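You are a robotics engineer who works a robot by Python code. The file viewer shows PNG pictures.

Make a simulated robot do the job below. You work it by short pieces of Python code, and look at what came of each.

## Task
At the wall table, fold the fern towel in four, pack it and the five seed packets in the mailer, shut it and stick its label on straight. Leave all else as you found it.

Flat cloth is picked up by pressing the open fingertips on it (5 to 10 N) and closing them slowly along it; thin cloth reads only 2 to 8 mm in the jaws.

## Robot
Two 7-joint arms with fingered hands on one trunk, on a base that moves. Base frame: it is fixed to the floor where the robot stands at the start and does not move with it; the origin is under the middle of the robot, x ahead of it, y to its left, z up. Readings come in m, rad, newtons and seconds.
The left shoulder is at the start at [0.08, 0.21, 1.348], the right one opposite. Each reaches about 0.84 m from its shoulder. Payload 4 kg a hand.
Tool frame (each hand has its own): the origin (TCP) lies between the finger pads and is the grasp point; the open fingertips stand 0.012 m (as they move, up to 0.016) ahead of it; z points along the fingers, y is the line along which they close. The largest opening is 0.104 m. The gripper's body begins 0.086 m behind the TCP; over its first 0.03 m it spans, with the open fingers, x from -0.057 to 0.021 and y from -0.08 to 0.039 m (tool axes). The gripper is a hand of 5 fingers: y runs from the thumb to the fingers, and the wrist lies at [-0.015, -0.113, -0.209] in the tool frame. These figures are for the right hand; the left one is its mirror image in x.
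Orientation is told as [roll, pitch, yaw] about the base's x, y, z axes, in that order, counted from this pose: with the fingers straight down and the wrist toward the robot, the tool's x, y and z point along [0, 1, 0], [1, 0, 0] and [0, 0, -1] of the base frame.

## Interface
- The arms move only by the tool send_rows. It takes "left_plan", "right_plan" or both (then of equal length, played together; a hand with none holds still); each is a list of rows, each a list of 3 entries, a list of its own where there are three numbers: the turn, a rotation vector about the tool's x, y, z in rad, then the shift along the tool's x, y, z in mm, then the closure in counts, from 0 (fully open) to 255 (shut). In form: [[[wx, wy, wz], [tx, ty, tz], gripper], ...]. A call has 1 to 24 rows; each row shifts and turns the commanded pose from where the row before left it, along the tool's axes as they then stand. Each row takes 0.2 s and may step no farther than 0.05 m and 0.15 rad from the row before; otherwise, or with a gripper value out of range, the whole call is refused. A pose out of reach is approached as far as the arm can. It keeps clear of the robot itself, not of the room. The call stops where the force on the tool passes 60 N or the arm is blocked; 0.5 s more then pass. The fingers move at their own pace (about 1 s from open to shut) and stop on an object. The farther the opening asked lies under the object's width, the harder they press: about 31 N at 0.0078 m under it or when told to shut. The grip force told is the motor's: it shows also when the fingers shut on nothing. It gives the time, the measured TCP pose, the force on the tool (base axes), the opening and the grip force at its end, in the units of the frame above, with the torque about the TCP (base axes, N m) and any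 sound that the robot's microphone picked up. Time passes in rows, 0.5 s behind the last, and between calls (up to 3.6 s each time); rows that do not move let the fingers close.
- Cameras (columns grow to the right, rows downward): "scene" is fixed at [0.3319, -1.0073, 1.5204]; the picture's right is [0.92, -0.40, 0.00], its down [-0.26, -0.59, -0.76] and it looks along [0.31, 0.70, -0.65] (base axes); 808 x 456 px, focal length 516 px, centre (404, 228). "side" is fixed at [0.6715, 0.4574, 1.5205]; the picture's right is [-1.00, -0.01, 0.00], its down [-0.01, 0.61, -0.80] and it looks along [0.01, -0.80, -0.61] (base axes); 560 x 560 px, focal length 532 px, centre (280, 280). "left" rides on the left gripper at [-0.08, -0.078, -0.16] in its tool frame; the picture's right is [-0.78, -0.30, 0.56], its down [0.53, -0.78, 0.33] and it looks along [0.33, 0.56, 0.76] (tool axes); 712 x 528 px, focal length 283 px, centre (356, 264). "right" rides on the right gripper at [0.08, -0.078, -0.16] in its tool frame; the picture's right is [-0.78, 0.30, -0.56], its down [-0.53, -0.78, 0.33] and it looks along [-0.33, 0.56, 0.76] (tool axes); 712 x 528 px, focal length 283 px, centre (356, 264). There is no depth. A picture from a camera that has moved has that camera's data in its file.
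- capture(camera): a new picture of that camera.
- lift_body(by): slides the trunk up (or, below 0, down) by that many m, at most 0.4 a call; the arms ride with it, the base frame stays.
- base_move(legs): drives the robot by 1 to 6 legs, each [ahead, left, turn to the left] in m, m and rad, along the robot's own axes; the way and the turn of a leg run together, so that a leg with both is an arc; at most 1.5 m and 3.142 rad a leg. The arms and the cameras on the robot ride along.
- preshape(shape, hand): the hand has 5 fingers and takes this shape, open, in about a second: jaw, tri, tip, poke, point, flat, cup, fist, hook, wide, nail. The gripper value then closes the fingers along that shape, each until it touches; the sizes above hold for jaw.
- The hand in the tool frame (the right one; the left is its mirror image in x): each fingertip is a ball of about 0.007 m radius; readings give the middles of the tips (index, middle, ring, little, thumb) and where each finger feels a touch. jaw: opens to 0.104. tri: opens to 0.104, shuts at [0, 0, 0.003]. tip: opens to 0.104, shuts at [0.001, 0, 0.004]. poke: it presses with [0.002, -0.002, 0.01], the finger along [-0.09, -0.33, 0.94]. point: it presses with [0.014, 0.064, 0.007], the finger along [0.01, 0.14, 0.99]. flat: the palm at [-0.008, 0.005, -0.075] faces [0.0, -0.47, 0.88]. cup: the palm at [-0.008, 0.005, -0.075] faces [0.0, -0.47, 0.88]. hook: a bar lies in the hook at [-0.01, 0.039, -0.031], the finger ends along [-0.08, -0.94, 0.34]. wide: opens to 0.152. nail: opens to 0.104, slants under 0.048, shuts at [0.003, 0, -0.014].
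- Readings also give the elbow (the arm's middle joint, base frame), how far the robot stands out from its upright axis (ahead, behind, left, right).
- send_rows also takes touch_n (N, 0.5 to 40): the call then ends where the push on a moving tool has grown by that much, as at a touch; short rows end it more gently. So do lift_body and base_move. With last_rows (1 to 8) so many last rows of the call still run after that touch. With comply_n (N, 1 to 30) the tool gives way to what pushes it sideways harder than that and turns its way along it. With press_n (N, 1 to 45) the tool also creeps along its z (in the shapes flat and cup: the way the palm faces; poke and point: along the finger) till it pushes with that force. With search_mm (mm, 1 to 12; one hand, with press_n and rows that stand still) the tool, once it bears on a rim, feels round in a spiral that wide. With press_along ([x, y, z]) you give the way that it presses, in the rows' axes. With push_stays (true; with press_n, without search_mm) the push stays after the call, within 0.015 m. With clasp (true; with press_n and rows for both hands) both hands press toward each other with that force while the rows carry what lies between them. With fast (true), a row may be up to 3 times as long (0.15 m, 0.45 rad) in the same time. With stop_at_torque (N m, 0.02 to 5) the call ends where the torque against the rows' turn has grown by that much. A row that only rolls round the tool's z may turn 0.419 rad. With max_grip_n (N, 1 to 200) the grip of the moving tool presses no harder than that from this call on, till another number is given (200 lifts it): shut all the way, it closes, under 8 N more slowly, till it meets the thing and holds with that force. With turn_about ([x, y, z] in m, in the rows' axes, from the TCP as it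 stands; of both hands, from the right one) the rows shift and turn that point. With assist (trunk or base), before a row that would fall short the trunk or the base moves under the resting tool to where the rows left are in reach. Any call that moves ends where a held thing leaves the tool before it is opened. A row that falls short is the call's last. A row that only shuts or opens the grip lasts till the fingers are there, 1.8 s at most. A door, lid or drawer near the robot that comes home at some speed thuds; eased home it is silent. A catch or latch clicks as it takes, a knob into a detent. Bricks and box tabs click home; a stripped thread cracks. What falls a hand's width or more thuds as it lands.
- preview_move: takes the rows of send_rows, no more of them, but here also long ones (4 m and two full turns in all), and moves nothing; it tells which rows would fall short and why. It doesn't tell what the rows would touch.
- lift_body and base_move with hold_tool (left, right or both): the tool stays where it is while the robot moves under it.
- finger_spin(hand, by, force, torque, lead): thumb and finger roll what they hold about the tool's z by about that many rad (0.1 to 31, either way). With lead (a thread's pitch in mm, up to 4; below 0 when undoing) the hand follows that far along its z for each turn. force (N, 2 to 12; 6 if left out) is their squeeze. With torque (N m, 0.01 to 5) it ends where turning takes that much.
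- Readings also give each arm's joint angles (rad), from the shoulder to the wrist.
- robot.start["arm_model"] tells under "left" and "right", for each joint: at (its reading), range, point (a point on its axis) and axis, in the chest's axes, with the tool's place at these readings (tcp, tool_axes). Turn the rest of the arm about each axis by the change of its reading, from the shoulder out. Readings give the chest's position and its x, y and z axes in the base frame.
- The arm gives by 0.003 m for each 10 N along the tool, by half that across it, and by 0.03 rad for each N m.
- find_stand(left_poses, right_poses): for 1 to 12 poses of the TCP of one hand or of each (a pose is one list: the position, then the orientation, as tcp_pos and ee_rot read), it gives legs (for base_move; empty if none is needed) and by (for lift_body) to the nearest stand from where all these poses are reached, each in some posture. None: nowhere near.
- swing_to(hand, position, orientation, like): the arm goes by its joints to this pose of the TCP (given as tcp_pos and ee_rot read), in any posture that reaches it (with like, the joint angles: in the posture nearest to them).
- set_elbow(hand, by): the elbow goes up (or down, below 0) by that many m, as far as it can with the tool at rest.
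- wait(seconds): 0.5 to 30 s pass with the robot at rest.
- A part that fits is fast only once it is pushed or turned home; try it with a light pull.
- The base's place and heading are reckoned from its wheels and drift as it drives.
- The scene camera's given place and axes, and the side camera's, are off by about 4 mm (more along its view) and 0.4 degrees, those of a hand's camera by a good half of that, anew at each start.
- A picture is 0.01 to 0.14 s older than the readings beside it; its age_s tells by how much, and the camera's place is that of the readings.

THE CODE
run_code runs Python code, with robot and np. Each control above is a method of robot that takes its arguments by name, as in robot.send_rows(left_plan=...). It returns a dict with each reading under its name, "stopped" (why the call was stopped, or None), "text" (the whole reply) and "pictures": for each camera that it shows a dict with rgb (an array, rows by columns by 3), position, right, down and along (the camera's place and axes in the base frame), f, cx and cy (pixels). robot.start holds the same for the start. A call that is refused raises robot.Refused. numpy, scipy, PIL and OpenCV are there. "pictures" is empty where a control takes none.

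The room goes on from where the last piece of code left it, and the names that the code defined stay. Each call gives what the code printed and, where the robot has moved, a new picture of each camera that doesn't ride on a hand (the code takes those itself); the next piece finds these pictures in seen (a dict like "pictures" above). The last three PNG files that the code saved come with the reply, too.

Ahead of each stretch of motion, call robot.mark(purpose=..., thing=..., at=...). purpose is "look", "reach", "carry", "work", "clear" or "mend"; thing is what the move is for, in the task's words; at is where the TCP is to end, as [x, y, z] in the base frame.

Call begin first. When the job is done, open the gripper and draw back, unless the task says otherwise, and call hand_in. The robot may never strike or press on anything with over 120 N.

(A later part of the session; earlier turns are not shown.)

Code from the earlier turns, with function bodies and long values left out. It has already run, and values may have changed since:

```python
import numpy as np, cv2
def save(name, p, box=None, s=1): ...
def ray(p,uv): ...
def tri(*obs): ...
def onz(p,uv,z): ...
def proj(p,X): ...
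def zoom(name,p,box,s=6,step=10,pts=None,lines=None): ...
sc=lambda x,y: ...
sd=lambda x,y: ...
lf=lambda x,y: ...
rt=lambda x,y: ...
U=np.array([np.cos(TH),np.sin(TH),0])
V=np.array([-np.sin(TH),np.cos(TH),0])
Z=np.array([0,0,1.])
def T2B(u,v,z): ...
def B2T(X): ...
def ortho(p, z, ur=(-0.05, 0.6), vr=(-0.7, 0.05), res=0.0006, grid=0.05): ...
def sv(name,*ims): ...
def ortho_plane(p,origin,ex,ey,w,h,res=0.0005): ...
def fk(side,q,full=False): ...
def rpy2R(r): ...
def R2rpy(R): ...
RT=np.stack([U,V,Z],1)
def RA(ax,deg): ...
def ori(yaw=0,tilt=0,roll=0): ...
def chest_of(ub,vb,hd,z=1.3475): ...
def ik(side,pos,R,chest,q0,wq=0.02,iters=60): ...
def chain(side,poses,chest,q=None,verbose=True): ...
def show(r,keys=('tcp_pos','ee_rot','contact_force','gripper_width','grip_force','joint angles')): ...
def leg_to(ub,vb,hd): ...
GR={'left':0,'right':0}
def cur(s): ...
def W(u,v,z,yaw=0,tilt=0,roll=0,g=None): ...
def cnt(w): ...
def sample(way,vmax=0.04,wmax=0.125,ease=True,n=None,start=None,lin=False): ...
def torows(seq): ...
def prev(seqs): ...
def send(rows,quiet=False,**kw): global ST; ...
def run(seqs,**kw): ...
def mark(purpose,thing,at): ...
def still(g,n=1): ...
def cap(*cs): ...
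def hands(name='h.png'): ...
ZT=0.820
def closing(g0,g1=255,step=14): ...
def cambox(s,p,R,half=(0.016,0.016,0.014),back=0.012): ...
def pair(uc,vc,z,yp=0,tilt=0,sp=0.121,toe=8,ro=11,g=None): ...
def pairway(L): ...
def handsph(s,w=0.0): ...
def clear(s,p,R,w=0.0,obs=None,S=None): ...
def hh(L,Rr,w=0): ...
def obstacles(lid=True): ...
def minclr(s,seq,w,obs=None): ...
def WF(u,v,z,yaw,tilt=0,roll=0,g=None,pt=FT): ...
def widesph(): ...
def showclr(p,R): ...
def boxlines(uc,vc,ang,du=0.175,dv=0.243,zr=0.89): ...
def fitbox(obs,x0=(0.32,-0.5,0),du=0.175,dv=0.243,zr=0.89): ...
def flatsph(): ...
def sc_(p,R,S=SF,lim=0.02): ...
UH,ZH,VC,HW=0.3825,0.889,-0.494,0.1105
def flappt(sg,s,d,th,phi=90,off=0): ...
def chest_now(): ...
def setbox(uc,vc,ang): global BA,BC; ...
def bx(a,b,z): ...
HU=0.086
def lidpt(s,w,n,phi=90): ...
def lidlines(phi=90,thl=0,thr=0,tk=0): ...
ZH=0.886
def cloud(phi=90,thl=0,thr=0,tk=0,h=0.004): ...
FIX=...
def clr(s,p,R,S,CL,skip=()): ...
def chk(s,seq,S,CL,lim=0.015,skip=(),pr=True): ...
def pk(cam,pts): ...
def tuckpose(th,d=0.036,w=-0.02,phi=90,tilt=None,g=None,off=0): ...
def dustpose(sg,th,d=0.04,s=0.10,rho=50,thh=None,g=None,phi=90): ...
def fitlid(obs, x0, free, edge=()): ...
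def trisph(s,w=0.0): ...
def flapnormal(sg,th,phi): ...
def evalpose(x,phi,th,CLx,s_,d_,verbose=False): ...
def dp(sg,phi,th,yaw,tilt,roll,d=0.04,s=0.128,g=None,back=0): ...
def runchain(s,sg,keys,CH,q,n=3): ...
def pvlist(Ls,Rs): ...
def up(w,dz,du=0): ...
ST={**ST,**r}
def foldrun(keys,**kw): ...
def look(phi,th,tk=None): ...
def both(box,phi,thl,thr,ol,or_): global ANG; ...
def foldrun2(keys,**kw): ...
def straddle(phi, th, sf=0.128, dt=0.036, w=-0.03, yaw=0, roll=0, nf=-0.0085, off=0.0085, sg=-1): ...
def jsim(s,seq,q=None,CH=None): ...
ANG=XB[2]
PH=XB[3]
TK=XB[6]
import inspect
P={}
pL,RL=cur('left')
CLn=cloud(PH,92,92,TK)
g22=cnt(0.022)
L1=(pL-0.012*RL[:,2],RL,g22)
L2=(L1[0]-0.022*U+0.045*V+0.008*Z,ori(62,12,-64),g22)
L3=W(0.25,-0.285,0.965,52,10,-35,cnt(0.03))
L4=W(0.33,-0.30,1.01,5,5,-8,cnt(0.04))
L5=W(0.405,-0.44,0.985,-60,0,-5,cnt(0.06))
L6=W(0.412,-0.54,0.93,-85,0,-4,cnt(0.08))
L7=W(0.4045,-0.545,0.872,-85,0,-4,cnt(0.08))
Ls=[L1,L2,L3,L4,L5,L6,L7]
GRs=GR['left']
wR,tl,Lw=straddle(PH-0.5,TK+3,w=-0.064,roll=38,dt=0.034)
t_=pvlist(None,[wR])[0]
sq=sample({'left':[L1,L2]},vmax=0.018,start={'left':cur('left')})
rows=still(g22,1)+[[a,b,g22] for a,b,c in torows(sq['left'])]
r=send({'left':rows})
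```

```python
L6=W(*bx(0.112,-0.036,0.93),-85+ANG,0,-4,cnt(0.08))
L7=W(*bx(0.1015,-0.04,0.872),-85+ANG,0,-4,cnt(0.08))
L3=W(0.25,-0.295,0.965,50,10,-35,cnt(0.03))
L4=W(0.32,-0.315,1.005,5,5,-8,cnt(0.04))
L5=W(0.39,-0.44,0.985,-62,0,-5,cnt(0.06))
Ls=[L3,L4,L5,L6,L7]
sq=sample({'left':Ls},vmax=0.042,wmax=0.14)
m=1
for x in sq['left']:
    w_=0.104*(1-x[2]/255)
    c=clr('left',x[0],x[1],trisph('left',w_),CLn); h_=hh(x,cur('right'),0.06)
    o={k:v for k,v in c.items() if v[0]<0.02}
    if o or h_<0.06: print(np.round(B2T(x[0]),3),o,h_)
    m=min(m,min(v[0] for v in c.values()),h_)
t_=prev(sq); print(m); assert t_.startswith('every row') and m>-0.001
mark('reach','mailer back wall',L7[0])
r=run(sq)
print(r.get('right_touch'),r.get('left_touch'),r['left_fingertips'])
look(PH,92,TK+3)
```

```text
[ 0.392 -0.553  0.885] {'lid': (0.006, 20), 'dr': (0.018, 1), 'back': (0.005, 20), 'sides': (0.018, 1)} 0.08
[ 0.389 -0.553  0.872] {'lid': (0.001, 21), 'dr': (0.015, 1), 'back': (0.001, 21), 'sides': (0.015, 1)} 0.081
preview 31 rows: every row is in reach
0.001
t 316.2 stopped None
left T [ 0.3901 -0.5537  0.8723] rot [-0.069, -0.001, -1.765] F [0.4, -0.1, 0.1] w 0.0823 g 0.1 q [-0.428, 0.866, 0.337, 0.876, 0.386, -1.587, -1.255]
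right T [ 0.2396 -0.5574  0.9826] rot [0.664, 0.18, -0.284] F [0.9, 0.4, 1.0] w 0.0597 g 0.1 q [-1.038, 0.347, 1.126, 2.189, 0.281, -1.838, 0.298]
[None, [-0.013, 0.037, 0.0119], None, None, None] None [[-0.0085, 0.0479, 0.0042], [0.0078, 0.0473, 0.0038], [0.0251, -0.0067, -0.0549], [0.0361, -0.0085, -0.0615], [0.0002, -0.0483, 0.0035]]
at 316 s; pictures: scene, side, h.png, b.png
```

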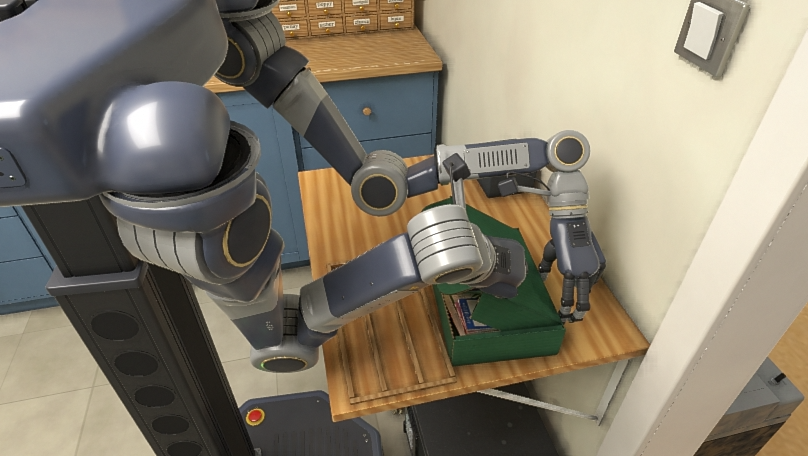

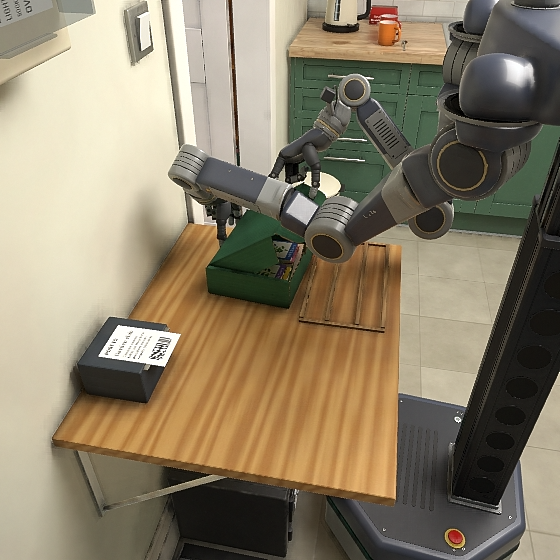

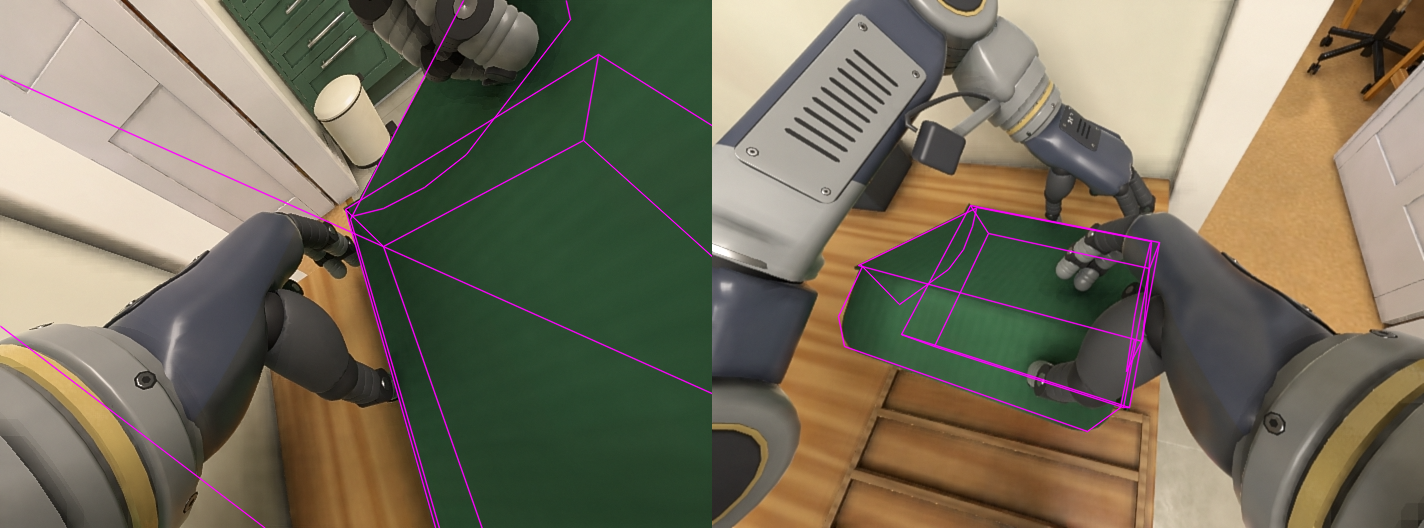

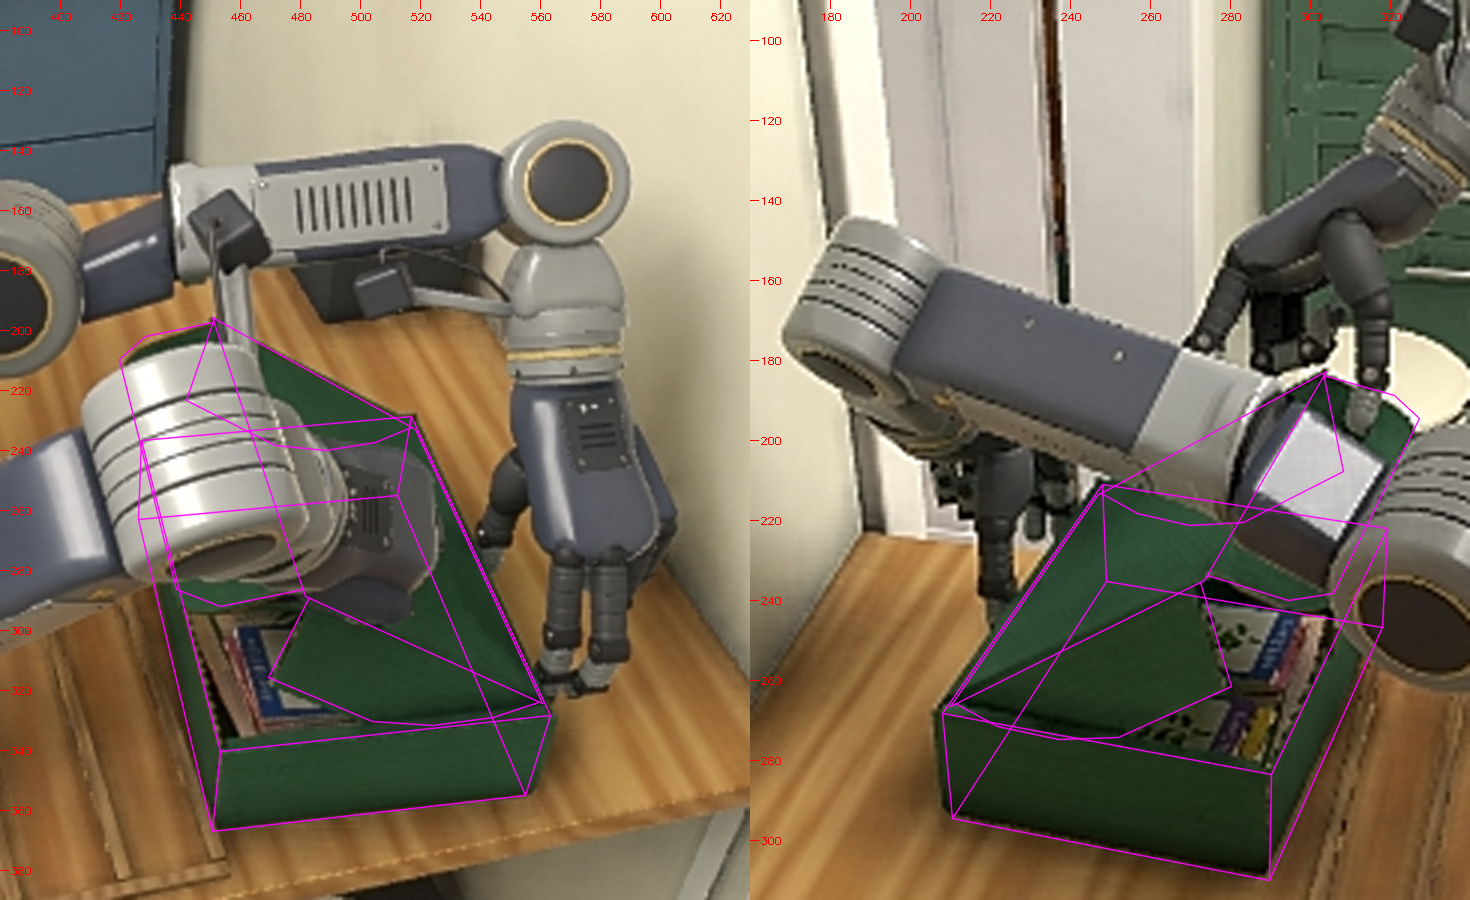

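```python
print(np.round(B2T(ST['left_elbow']),3),np.round(B2T(ST['right_elbow']),3))
def stp(ph,th,dt,roll=38,w=-0.064,sf=0.128,yaw=0):
    w_,tl,Lw=straddle(ph,th,sf=sf,dt=dt,w=w,roll=roll,yaw=yaw)
    c=clr('right',w_[0],w_[1],trisph('right',Lw-0.0155),cloud(ph,92,92,th))
    print(ph,th,np.round(B2T(w_[0]),3),'tilt %.0f L %.3f g %d'%(tl,Lw,w_[2]),{k:v for k,v in c.items() if v[0]<0.012})
    return w_
Rs=[stp(35.5,49,0.040),stp(34.5,64,0.039),stp(33,80,0.037),stp(30.5,95,0.035),stp(28,110,0.033),stp(22,111,0.033),stp(16.5,106,0.033)]
print(pvlist(None,Rs)[0])
sq=sample({'right':Rs},vmax=0.01)
print(jsim('right',sq['right']))
```

```text
[ 0.133 -0.373  1.02 ] [-0.051 -0.591  0.943]
35.5 49 [ 0.234 -0.557  0.981] tilt -7 L 0.081 g 96 {'lid': (-0.001, 5), 'dr': (0.004, 17), 'tuck': (0.0, 20)}
34.5 64 [ 0.233 -0.557  0.973] tilt 1 L 0.077 g 105 {'lid': (-0.001, 5), 'dr': (0.002, 17), 'tuck': (-0.001, 11)}
33 80 [ 0.233 -0.557  0.965] tilt 10 L 0.070 g 120 {'lid': (-0.005, 11), 'dr': (0.001, 11), 'tuck': (-0.005, 11)}
30.5 95 [ 0.233 -0.557  0.956] tilt 19 L 0.064 g 137 {'lid': (-0.008, 11), 'dr': (-0.002, 11), 'tuck': (-0.007, 11)}
28 110 [ 0.234 -0.557  0.949] tilt 27 L 0.056 g 155 {'lid': (-0.008, 11), 'dr': (-0.004, 11), 'tuck': (-0.005, 11)}
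22 111 [ 0.229 -0.557  0.934] tilt 33 L 0.056 g 156 {'lid': (-0.008, 11), 'dr': (-0.004, 11), 'tuck': (-0.005, 11)}
16.5 106 [ 0.224 -0.556  0.92 ] tilt 36 L 0.058 g 151 {'lid': (-0.007, 11), 'dr': (-0.004, 11), 'tuck': (-0.006, 11), 'front': (0.005, 20)}
every row is in reach
('e0.000 m0.18', array([-0.8 , -0.67,  0.33,  2.05,  0.25,  0.01,  0.48]), array([-0.24, -0.8 ,  1.01]), array([ 0.03, -0.68,  0.98]))
at 316 s; pictures: scene, side
```

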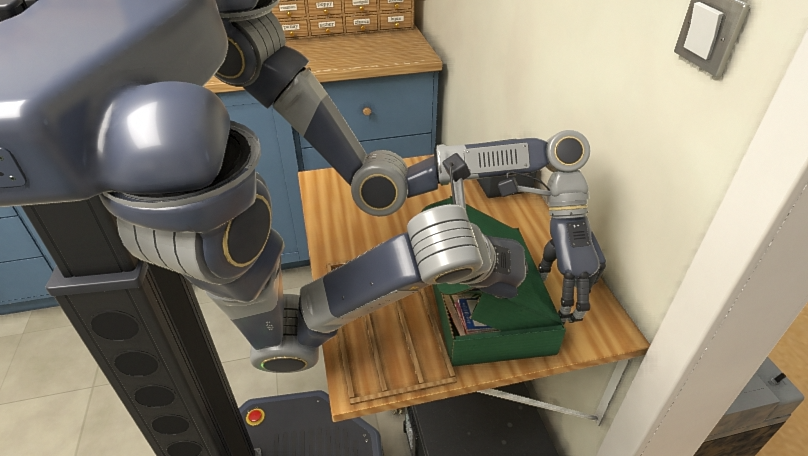

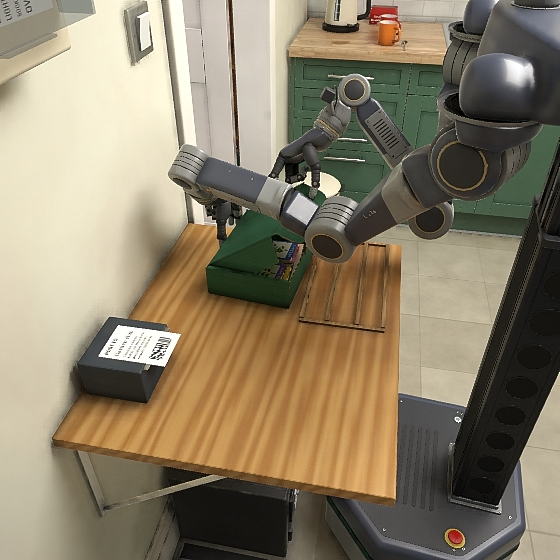

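```python
steps=[(35.5,49,0.040),(34.5,64,0.039),(33,80,0.037),(30.5,95,0.035),(28,110,0.033),(22,111,0.033),(16.5,106,0.033)]
for rolls,w,sf,yaw in [((36,30,24,18,14,12,12),-0.064,0.128,0),((36,30,24,18,14,12,12),-0.07,0.135,0),((38,36,34,32,30,30,30),-0.078,0.135,0)]:
    print(rolls,w,sf,yaw)
    Rs=[stp(*s_,roll=ro,w=w,sf=sf,yaw=yaw) for s_,ro in zip(steps,rolls)]
    print(pvlist(None,Rs)[0][:300])
    sq=sample({'right':Rs},vmax=0.01)
    print(jsim('right',sq['right']), min(hh(cur('left'),x,0.06) for x in sq['right']))
```

```text
(36, 30, 24, 18, 14, 12, 12) -0.064 0.128 0
35.5 49 [ 0.234 -0.557  0.981] tilt -7 L 0.081 g 96 {'lid': (-0.001, 5), 'dr': (0.004, 17), 'tuck': (0.0, 20)}
34.5 64 [ 0.233 -0.556  0.973] tilt 1 L 0.077 g 105 {'lid': (-0.001, 5), 'dr': (0.005, 17), 'tuck': (0.0, 20)}
33 80 [ 0.234 -0.555  0.965] tilt 9 L 0.071 g 120 {'lid': (-0.001, 5), 'dr': (0.006, 17), 'tuck': (0.0, 20)}
30.5 95 [ 0.234 -0.554  0.956] tilt 16 L 0.064 g 136 {'lid': (-0.001, 5), 'dr': (0.008, 17), 'tuck': (0.0, 20)}
28 110 [ 0.235 -0.554  0.948] tilt 24 L 0.057 g 154 {'lid': (-0.001, 5), 'dr': (0.01, 17), 'tuck': (0.0, 20)}
22 111 [ 0.23  -0.553  0.933] tilt 30 L 0.056 g 155 {'lid': (-0.001, 5), 'dr': (0.011, 17), 'tuck': (0.0, 20)}
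16.5 106 [ 0.225 -0.553  0.919] tilt 33 L 0.058 g 150 {'lid': (-0.001, 5), 'tuck': (0.0, 20), 'front': (0.005, 20)}
every row is in reach
('e0.000 m0.18', array([-0.99, -0.51,  0.13,  2.17, -0.94, -0.83,  1.28]), array([-0.19, -0.8 ,  0.98]), array([ 0.02, -0.59,  1.03])) 0.082
(36, 30, 24, 18, 14, 12, 12) -0.07 0.135 0
35.5 49 [ 0.231 -0.563  0.983] tilt -4 L 0.074 g 111 {'lid': (-0.001, 5), 'dr': (0.005, 12), 'tuck': (0.0, 20)}
34.5 64 [ 0.23  -0.562  0.975] tilt 4 L 0.071 g 120 {'lid': (-0.001, 5), 'dr': (0.006, 12), 'tuck': (0.0, 20)}
33 80 [ 0.23  -0.561  0.967] tilt 13 L 0.065 g 133 {'lid': (-0.001, 5), 'dr': (0.008, 12), 'tuck': (0.0, 20)}
30.5 95 [ 0.23  -0.56   0.957] tilt 21 L 0.059 g 148 {'lid': (-0.001, 5), 'dr': (0.01, 17), 'tuck': (0.001, 20)}
28 110 [ 0.231 -0.56   0.949] tilt 30 L 0.052 g 165 {'lid': (-0.001, 5), 'dr': (0.011, 17), 'tuck': (0.0, 20)}
22 111 [ 0.226 -0.559  0.934] tilt 36 L 0.052 g 166 {'lid': (-0.001, 5), 'tuck': (0.0, 20)}
16.5 106 [ 0.221 -0.558  0.92 ] tilt 39 L 0.054 g 161 {'lid': (-0.001, 5), 'tuck': (0.0, 20), 'front': (0.005, 20)}
every row is in reach
('e0.000 m0.18', array([-0.89, -0.57,  0.04,  2.14, -1.2 , -0.73,  1.48]), array([-0.21, -0.8 ,  0.99]), array([ 0.  , -0.59,  1.01])) 0.082
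(38, 36, 34, 32, 30, 30, 30) -0.078 0.135 0
35.5 49 [ 0.23  -0.571  0.983] tilt -4 L 0.074 g 111 {'lid': (-0.001, 5), 'dr': (0.004, 12), 'tuck': (0.0, 20)}
34.5 64 [ 0.229 -0.57   0.975] tilt 5 L 0.071 g 120 {'lid': (-0.001, 5), 'dr': (0.003, 12), 'tuck': (0.0, 20)}
33 80 [ 0.229 -0.57   0.967] tilt 14 L 0.065 g 133 {'lid': (-0.001, 5), 'dr': (0.002, 12), 'tuck': (0.0, 20)}
30.5 95 [ 0.229 -0.57   0.958] tilt 23 L 0.059 g 149 {'lid': (-0.001, 5), 'dr': (0.002, 12), 'tuck': (0.0, 20)}
28 110 [ 0.23 -0.57  0.95] tilt 32 L 0.052 g 165 {'lid': (-0.001, 5), 'dr': (0.003, 12), 'tuck': (0.0, 20)}
22 111 [ 0.224 -0.569  0.935] tilt 39 L 0.052 g 166 {'lid': (-0.001, 5), 'dr': (0.003, 12), 'tuck': (0.0, 20)}
16.5 106 [ 0.219 -0.568  0.921] tilt 41 L 0.054 g 161 {'lid': (-0.001, 5), 'dr': (0.003, 12), 'tuck': (0.0, 20), 'front': (0.005, 20)}
every row is in reach
('e0.000 m0.18', array([-0.5 , -0.68,  0.12,  2.07, -0.14,  0.06,  0.61]), array([-0.28, -0.76,  1.01]), array([ 0.01, -0.67,  0.98])) 0.082
at 316 s; pictures: scene, side
```

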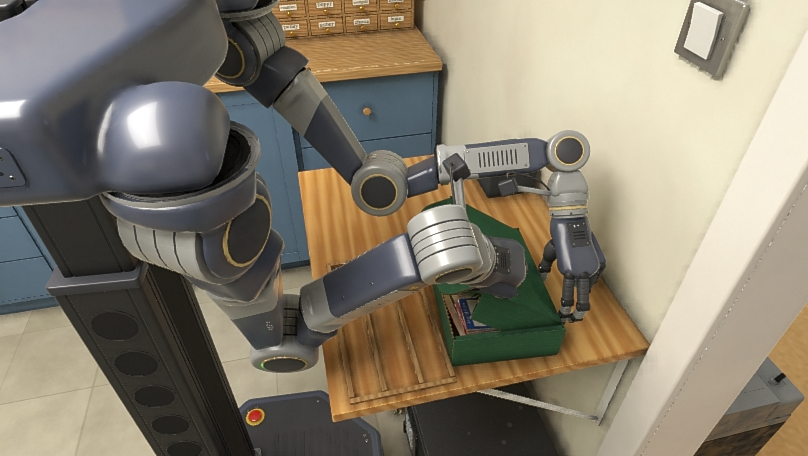

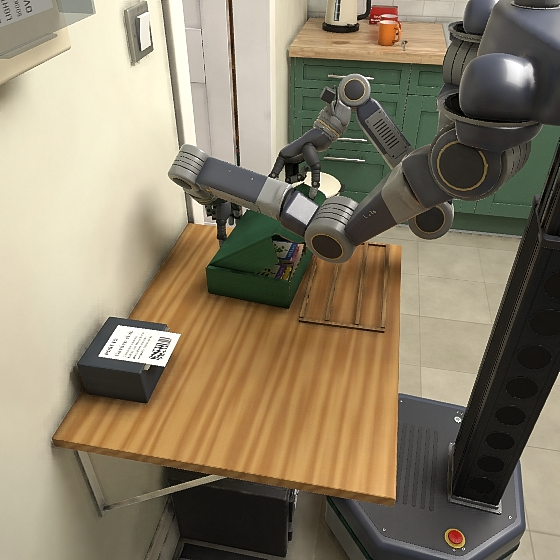

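```python
from scipy.optimize import brentq
print(ST['right_fingertips'])
def stf(ph,th,dt,roll,w=-0.064,L=0.0752,yaw=0,nf=-0.0085,pr=True):
    sf=brentq(lambda s_:straddle(ph,th,sf=s_,dt=dt,w=w,roll=roll,yaw=yaw,nf=nf)[2]-L,0.07,0.16)
    w_,tl,Lw=straddle(ph,th,sf=sf,dt=dt,w=w,roll=roll,yaw=yaw,nf=nf)
    c=clr('right',w_[0],w_[1],trisph('right',Lw-0.0155),cloud(ph,92,92,th))
    if pr: print(ph,th,np.round(B2T(w_[0]),3),'tilt %.0f sf %.3f'%(tl,sf),{k:v for k,v in c.items() if v[0]<0.012})
    return (w_[0],w_[1],GR['right'])
for rolls in [(37,33,28,25,22,20,20),(37,30,24,18,14,12,12)]:
    Rs=[stf(*s_,roll=ro) for s_,ro in zip(steps,rolls)]
    print(pvlist(None,Rs)[0][:300])
    sq=sample({'right':Rs},vmax=0.01)
    print(jsim('right',sq['right']), min(hh(cur('left'),x,0.06) for x in sq['right']))
```

```text
[[0.0082, 0.0366, 0.0036], [-0.0086, 0.0365, 0.0036], [-0.0245, -0.0066, -0.0567], [-0.0364, -0.009, -0.0615], [0.0003, -0.0382, 0.0033]]
35.5 49 [ 0.232 -0.557  0.982] tilt -5 sf 0.134 {'lid': (-0.001, 5), 'dr': (0.004, 17), 'tuck': (0.0, 20)}
34.5 64 [ 0.233 -0.556  0.974] tilt 2 sf 0.130 {'lid': (-0.001, 5), 'dr': (0.003, 17), 'tuck': (0.0, 20)}
33 80 [ 0.236 -0.556  0.963] tilt 6 sf 0.122 {'lid': (-0.001, 5), 'dr': (0.004, 17), 'tuck': (0.0, 20)}
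30.5 95 [ 0.241 -0.556  0.952] tilt 9 sf 0.113 {'lid': (-0.001, 5), 'dr': (0.005, 16), 'tuck': (0.0, 20)}
28 110 [ 0.247 -0.556  0.943] tilt 10 sf 0.103 {'lid': (-0.001, 5), 'dr': (0.007, 16), 'tuck': (0.0, 20)}
22 111 [ 0.242 -0.556  0.929] tilt 15 sf 0.103 {'lid': (-0.001, 5), 'dr': (0.009, 16), 'tuck': (0.0, 20)}
16.5 106 [ 0.236 -0.555  0.917] tilt 21 sf 0.106 {'lid': (-0.001, 5), 'dr': (0.008, 16), 'tuck': (0.0, 20), 'front': (0.005, 20)}
every row is in reach
('e0.000 m0.18', array([-1.01, -0.44,  0.4 ,  2.22, -0.28, -0.83,  0.88]), array([-0.18, -0.79,  0.97]), array([ 0.05, -0.62,  1.06])) 0.074
35.5 49 [ 0.232 -0.557  0.982] tilt -5 sf 0.134 {'lid': (-0.001, 5), 'dr': (0.004, 17), 'tuck': (0.0, 20)}
34.5 64 [ 0.233 -0.556  0.973] tilt 1 sf 0.130 {'lid': (-0.001, 5), 'dr': (0.005, 17), 'tuck': (0.0, 20)}
33 80 [ 0.237 -0.555  0.963] tilt 6 sf 0.122 {'lid': (-0.001, 5), 'dr': (0.006, 17), 'tuck': (0.0, 20)}
30.5 95 [ 0.241 -0.555  0.952] tilt 8 sf 0.113 {'lid': (-0.001, 5), 'dr': (0.009, 17), 'tuck': (0.0, 20)}
28 110 [ 0.247 -0.555  0.942] tilt 9 sf 0.104 {'lid': (-0.001, 5), 'tuck': (0.0, 20)}
22 111 [ 0.243 -0.555  0.929] tilt 14 sf 0.103 {'lid': (-0.001, 5), 'tuck': (0.0, 20)}
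16.5 106 [ 0.236 -0.554  0.917] tilt 20 sf 0.106 {'lid': (-0.001, 5), 'tuck': (0.0, 20), 'front': (0.005, 20)}
every row is in reach
('e0.000 m0.18', array([-1.09, -0.35,  0.38,  2.22, -0.44, -1.04,  0.89]), array([-0.16, -0.77,  0.95]), array([ 0.06, -0.59,  1.07])) 0.074
at 316 s; pictures: scene, side
```

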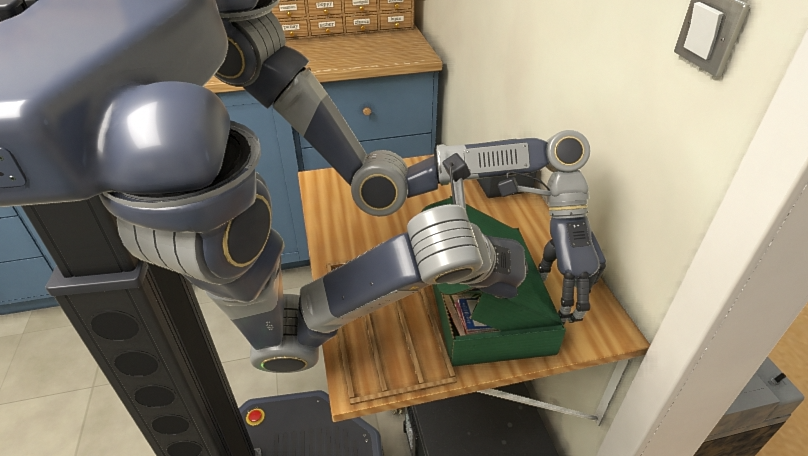

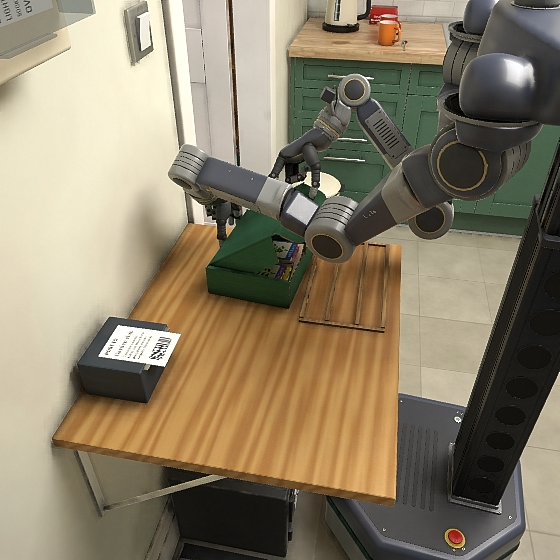

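```python
RsAll=Rs
sq=sample({'right':RsAll[:3]},vmax=0.008,wmax=0.07)
print(len(sq['right']))
mark('work','mailer tuck flap',RsAll[2][0])
r=run(sq)
print(r.get('right_touch'),r.get('left_touch'),r['right_fingertips'])
look(33,92,80)
```

```text
9
t 318.2 stopped None
left T [ 0.3899 -0.5537  0.8725] rot [-0.069, -0.001, -1.765] F [0.1, 0.3, 0.4] w 0.0823 g 0.0 q [-0.428, 0.867, 0.337, 0.873, 0.386, -1.585, -1.255]
right T [ 0.2367 -0.5546  0.9635] rot [0.421, -0.1, -0.285] F [-1.4, -0.1, 2.6] w 0.061 g 0.0 q [-1.363, -0.082, 1.04, 2.302, 0.131, -1.415, 0.532]
[None, None, None, None, [-0.0026, -0.0354, 0.0079]] None [[0.0082, 0.0366, 0.0036], [-0.0093, 0.0371, 0.0041], [-0.0245, -0.0066, -0.0567], [-0.0364, -0.009, -0.0615], [0.0002, -0.0384, 0.0033]]
at 319 s; pictures: scene, side, h.png, b.png
```

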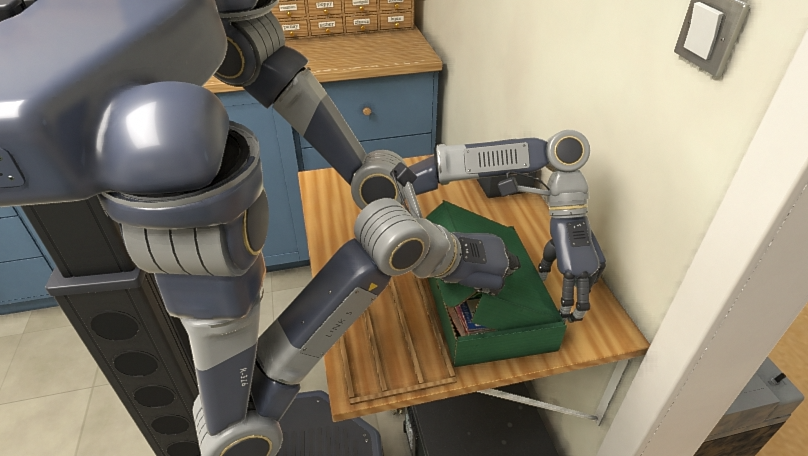

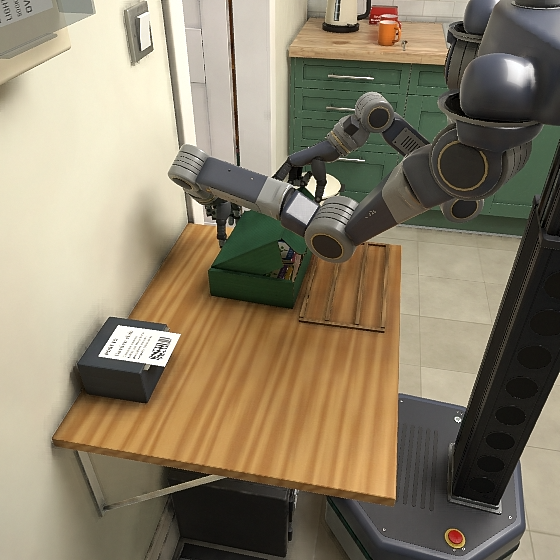

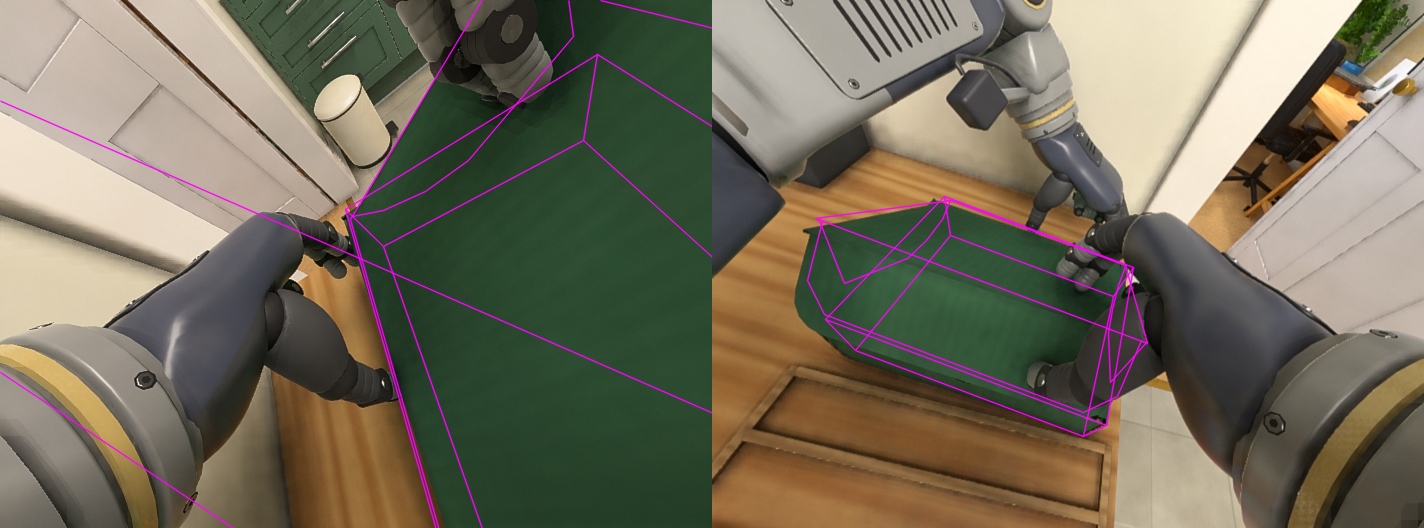

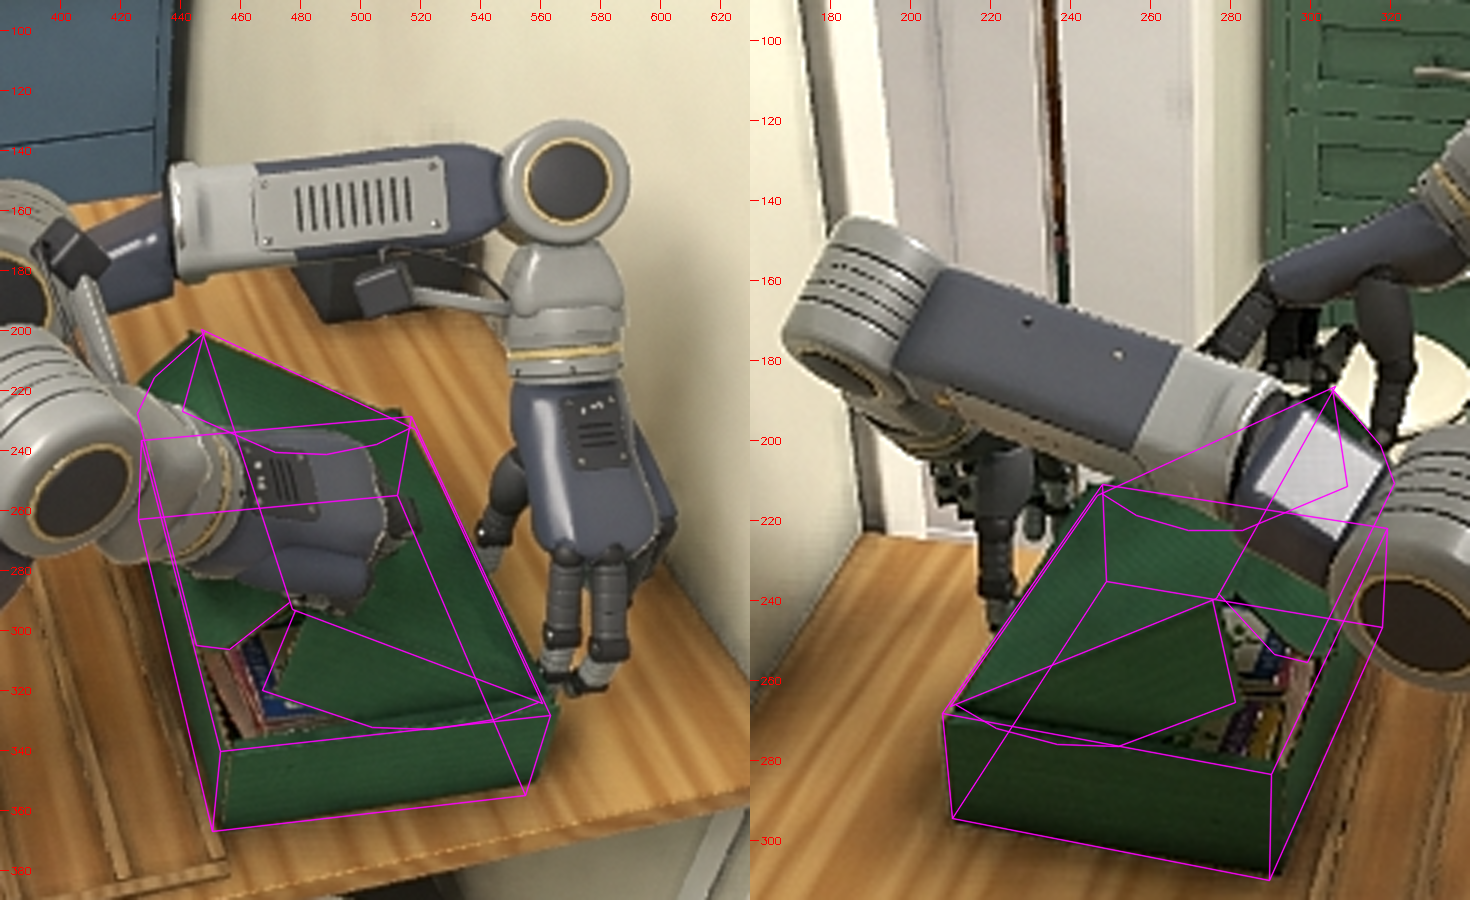

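```python
zoom('z1.png',P['scene'],(415,185,585,380),6,step=10)
zoom('z2.png',P['side'],(195,175,335,320),7,step=10)
zoom('z3.png',P['right'],(60,180,460,460),3,step=20)
```

```text
at 319 s; pictures: z1.png, z2.png, z3.png
```

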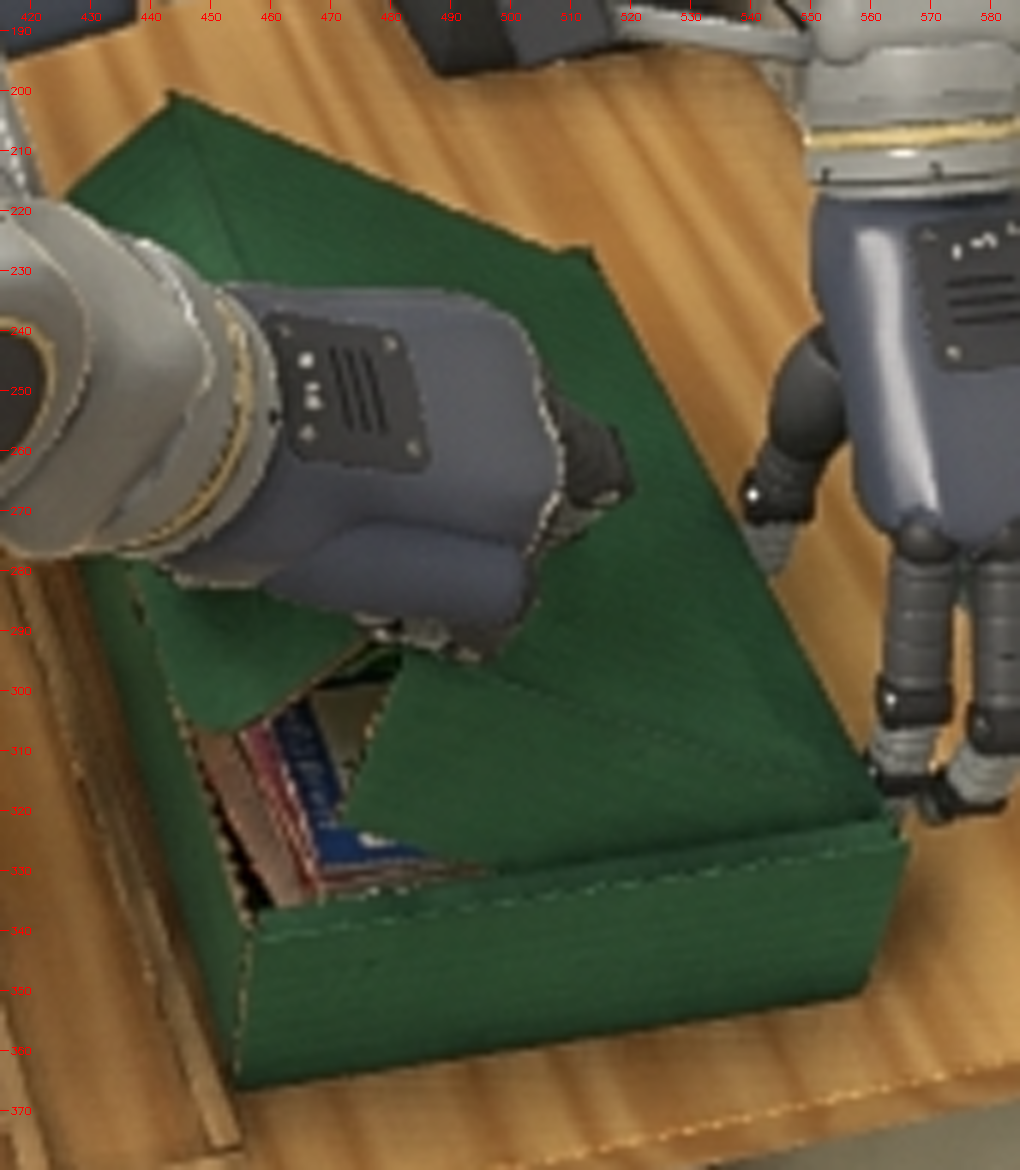

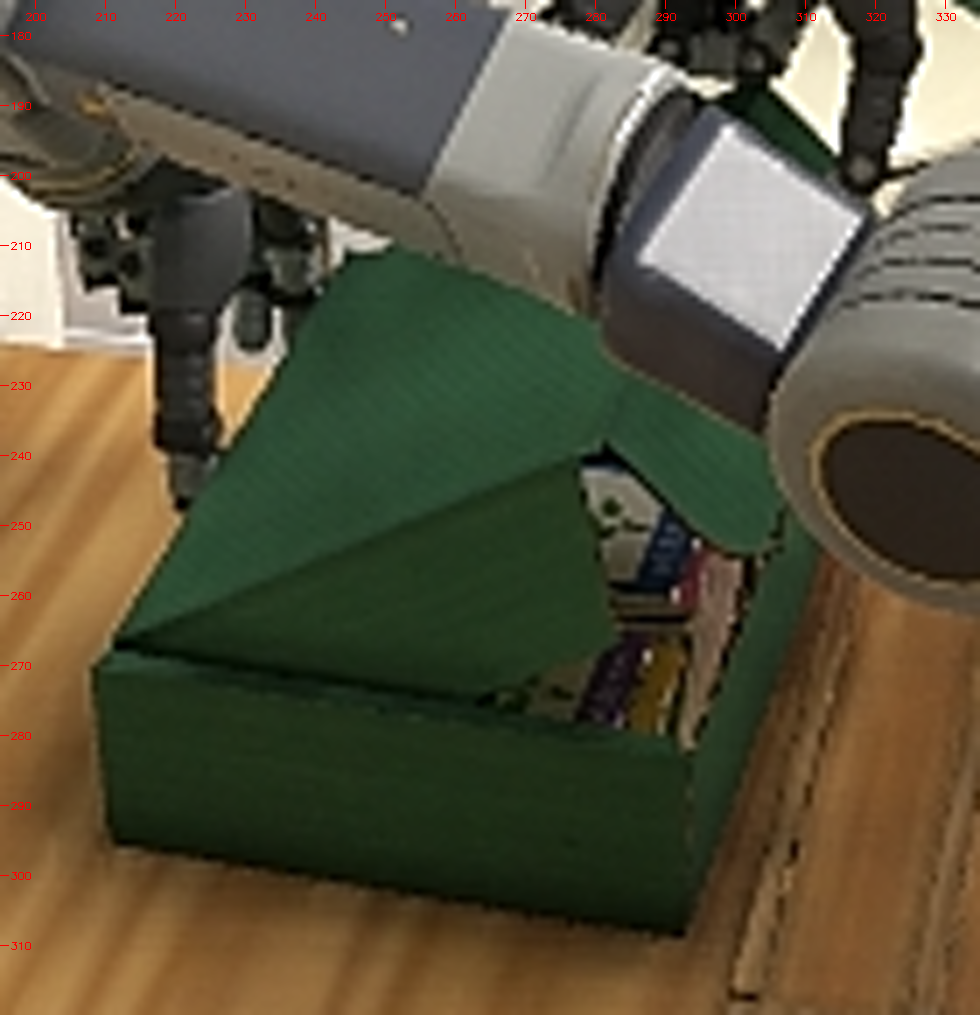

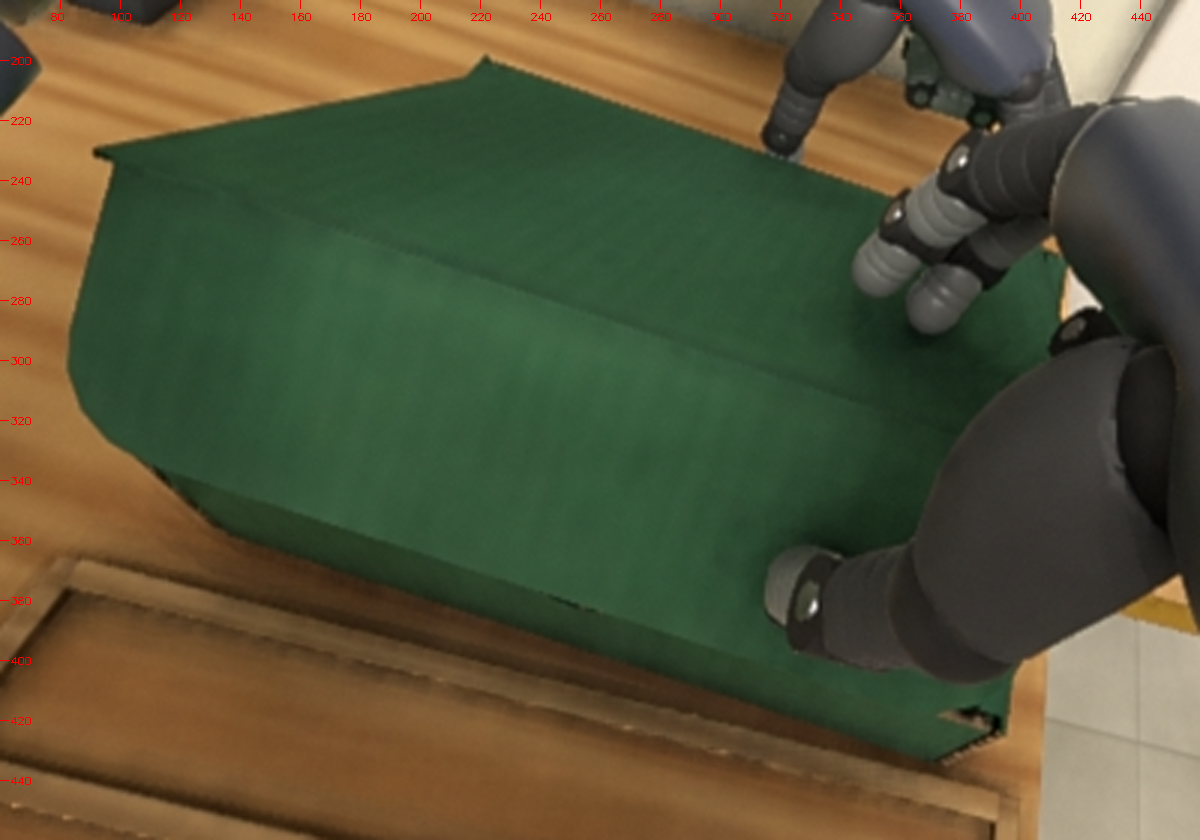

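```python
obs=[('scene',('box',-0.0865,-0.12,ZT),(454.2,366.5)),('scene',('box',0.0865,-0.12,ZT),(558.3,350.3)),
('scene',('box',-0.0865,-0.12,0.888),(456.7,341.5)),('scene',('box',0.0865,-0.12,0.888),(566.3,325)),
('scene',('box',0.0865,0.12,0.888),(513,225.8)),('scene',('lid',0.169,HW),(443.3,200.2)),
('side',('box',-0.0865,0.12,ZT),(293,308.5)),('side',('box',0.0865,0.12,ZT),(211,295.5)),
('side',('box',-0.0865,0.12,0.888),(294,282.5)),('side',('box',0.0865,0.12,0.888),(208,270.5)),
('side',('lid',0.169,HW),(279.5,239.3)),('right',('lid',0.169,HW),(91.5,230)),('right',('box',0.0865,0.12,0.888),(222,199))]
edge=[('right',('tk',0.058,0.09),('tk',0.058,-0.09),(160,352)),('right',('tk',0.058,0.09),('tk',0.058,-0.09),(250,380)),('right',('tk',0.058,0.09),('tk',0.058,-0.09),(372,417)),
('right',('lid',0.169,0.1),('lid',0.169,-0.1),(240,283)),('right',('lid',0.169,0.1),('lid',0.169,-0.1),(340,313))]
x=fitlid(obs,[BC[0],BC[1],ANG,33,92,92,80],[0,1,2,3,6],edge)
ANG=x[2];PH=x[3];TK=x[6]
def lidco(s,i,ph):
    p,R=cur(s); X=B2T(p+R@np.array(ST[s+'_fingertips'][i])); b=BA.T@(X-BC); a=np.radians(ph)
    da=HU-b[0]; dz=X[2]-ZH
    return np.array([da*np.cos(a)+dz*np.sin(a),da*np.sin(a)-dz*np.cos(a),b[1]]),np.array([b[0],b[1],X[2]])
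for s,i in (('right',1),('right',4),('left',0),('left',4)): print(s,i,np.round(lidco(s,i,PH),4))
t=lidco('right',4,PH)[0]; a=np.radians(TK); print('thumb d,off',(t[0]-0.169)*np.cos(a)+t[1]*np.sin(a),(t[0]-0.169)*np.sin(a)-t[1]*np.cos(a))
look(PH,92,TK)
```

```text
[ 0.2914 -0.4997 -2.9292 31.404  92.     92.     71.5903] [-0.4  0.3 -2.2  0.4 -0.  -1.3 -1.9 -1.  -0.7  0.7 -1.6  1.6  0.3  1.9  1.3  1.7 -0.2  1.3  1.7  0.4  1.4  2.8  1.5  1.9  0.4 -1.9  0.7  0.3 -1.1
  3.2  0.8]
right 1 [[ 0.1242 -0.0105 -0.0664]
 [-0.0145 -0.0664  0.9597]]
right 4 [[ 0.1867  0.0311 -0.0541]
 [-0.0896 -0.0541  0.9568]]
left 0 [[-0.0159  0.0103 -0.0972]
 [ 0.0942 -0.0972  0.8689]]
left 4 [[-0.0202  0.0077 -0.0007]
 [ 0.0992 -0.0007  0.8689]]
thumb d,off 0.035110156930530406 0.00699755598602496
at 319 s; pictures: h.png, b.png
```

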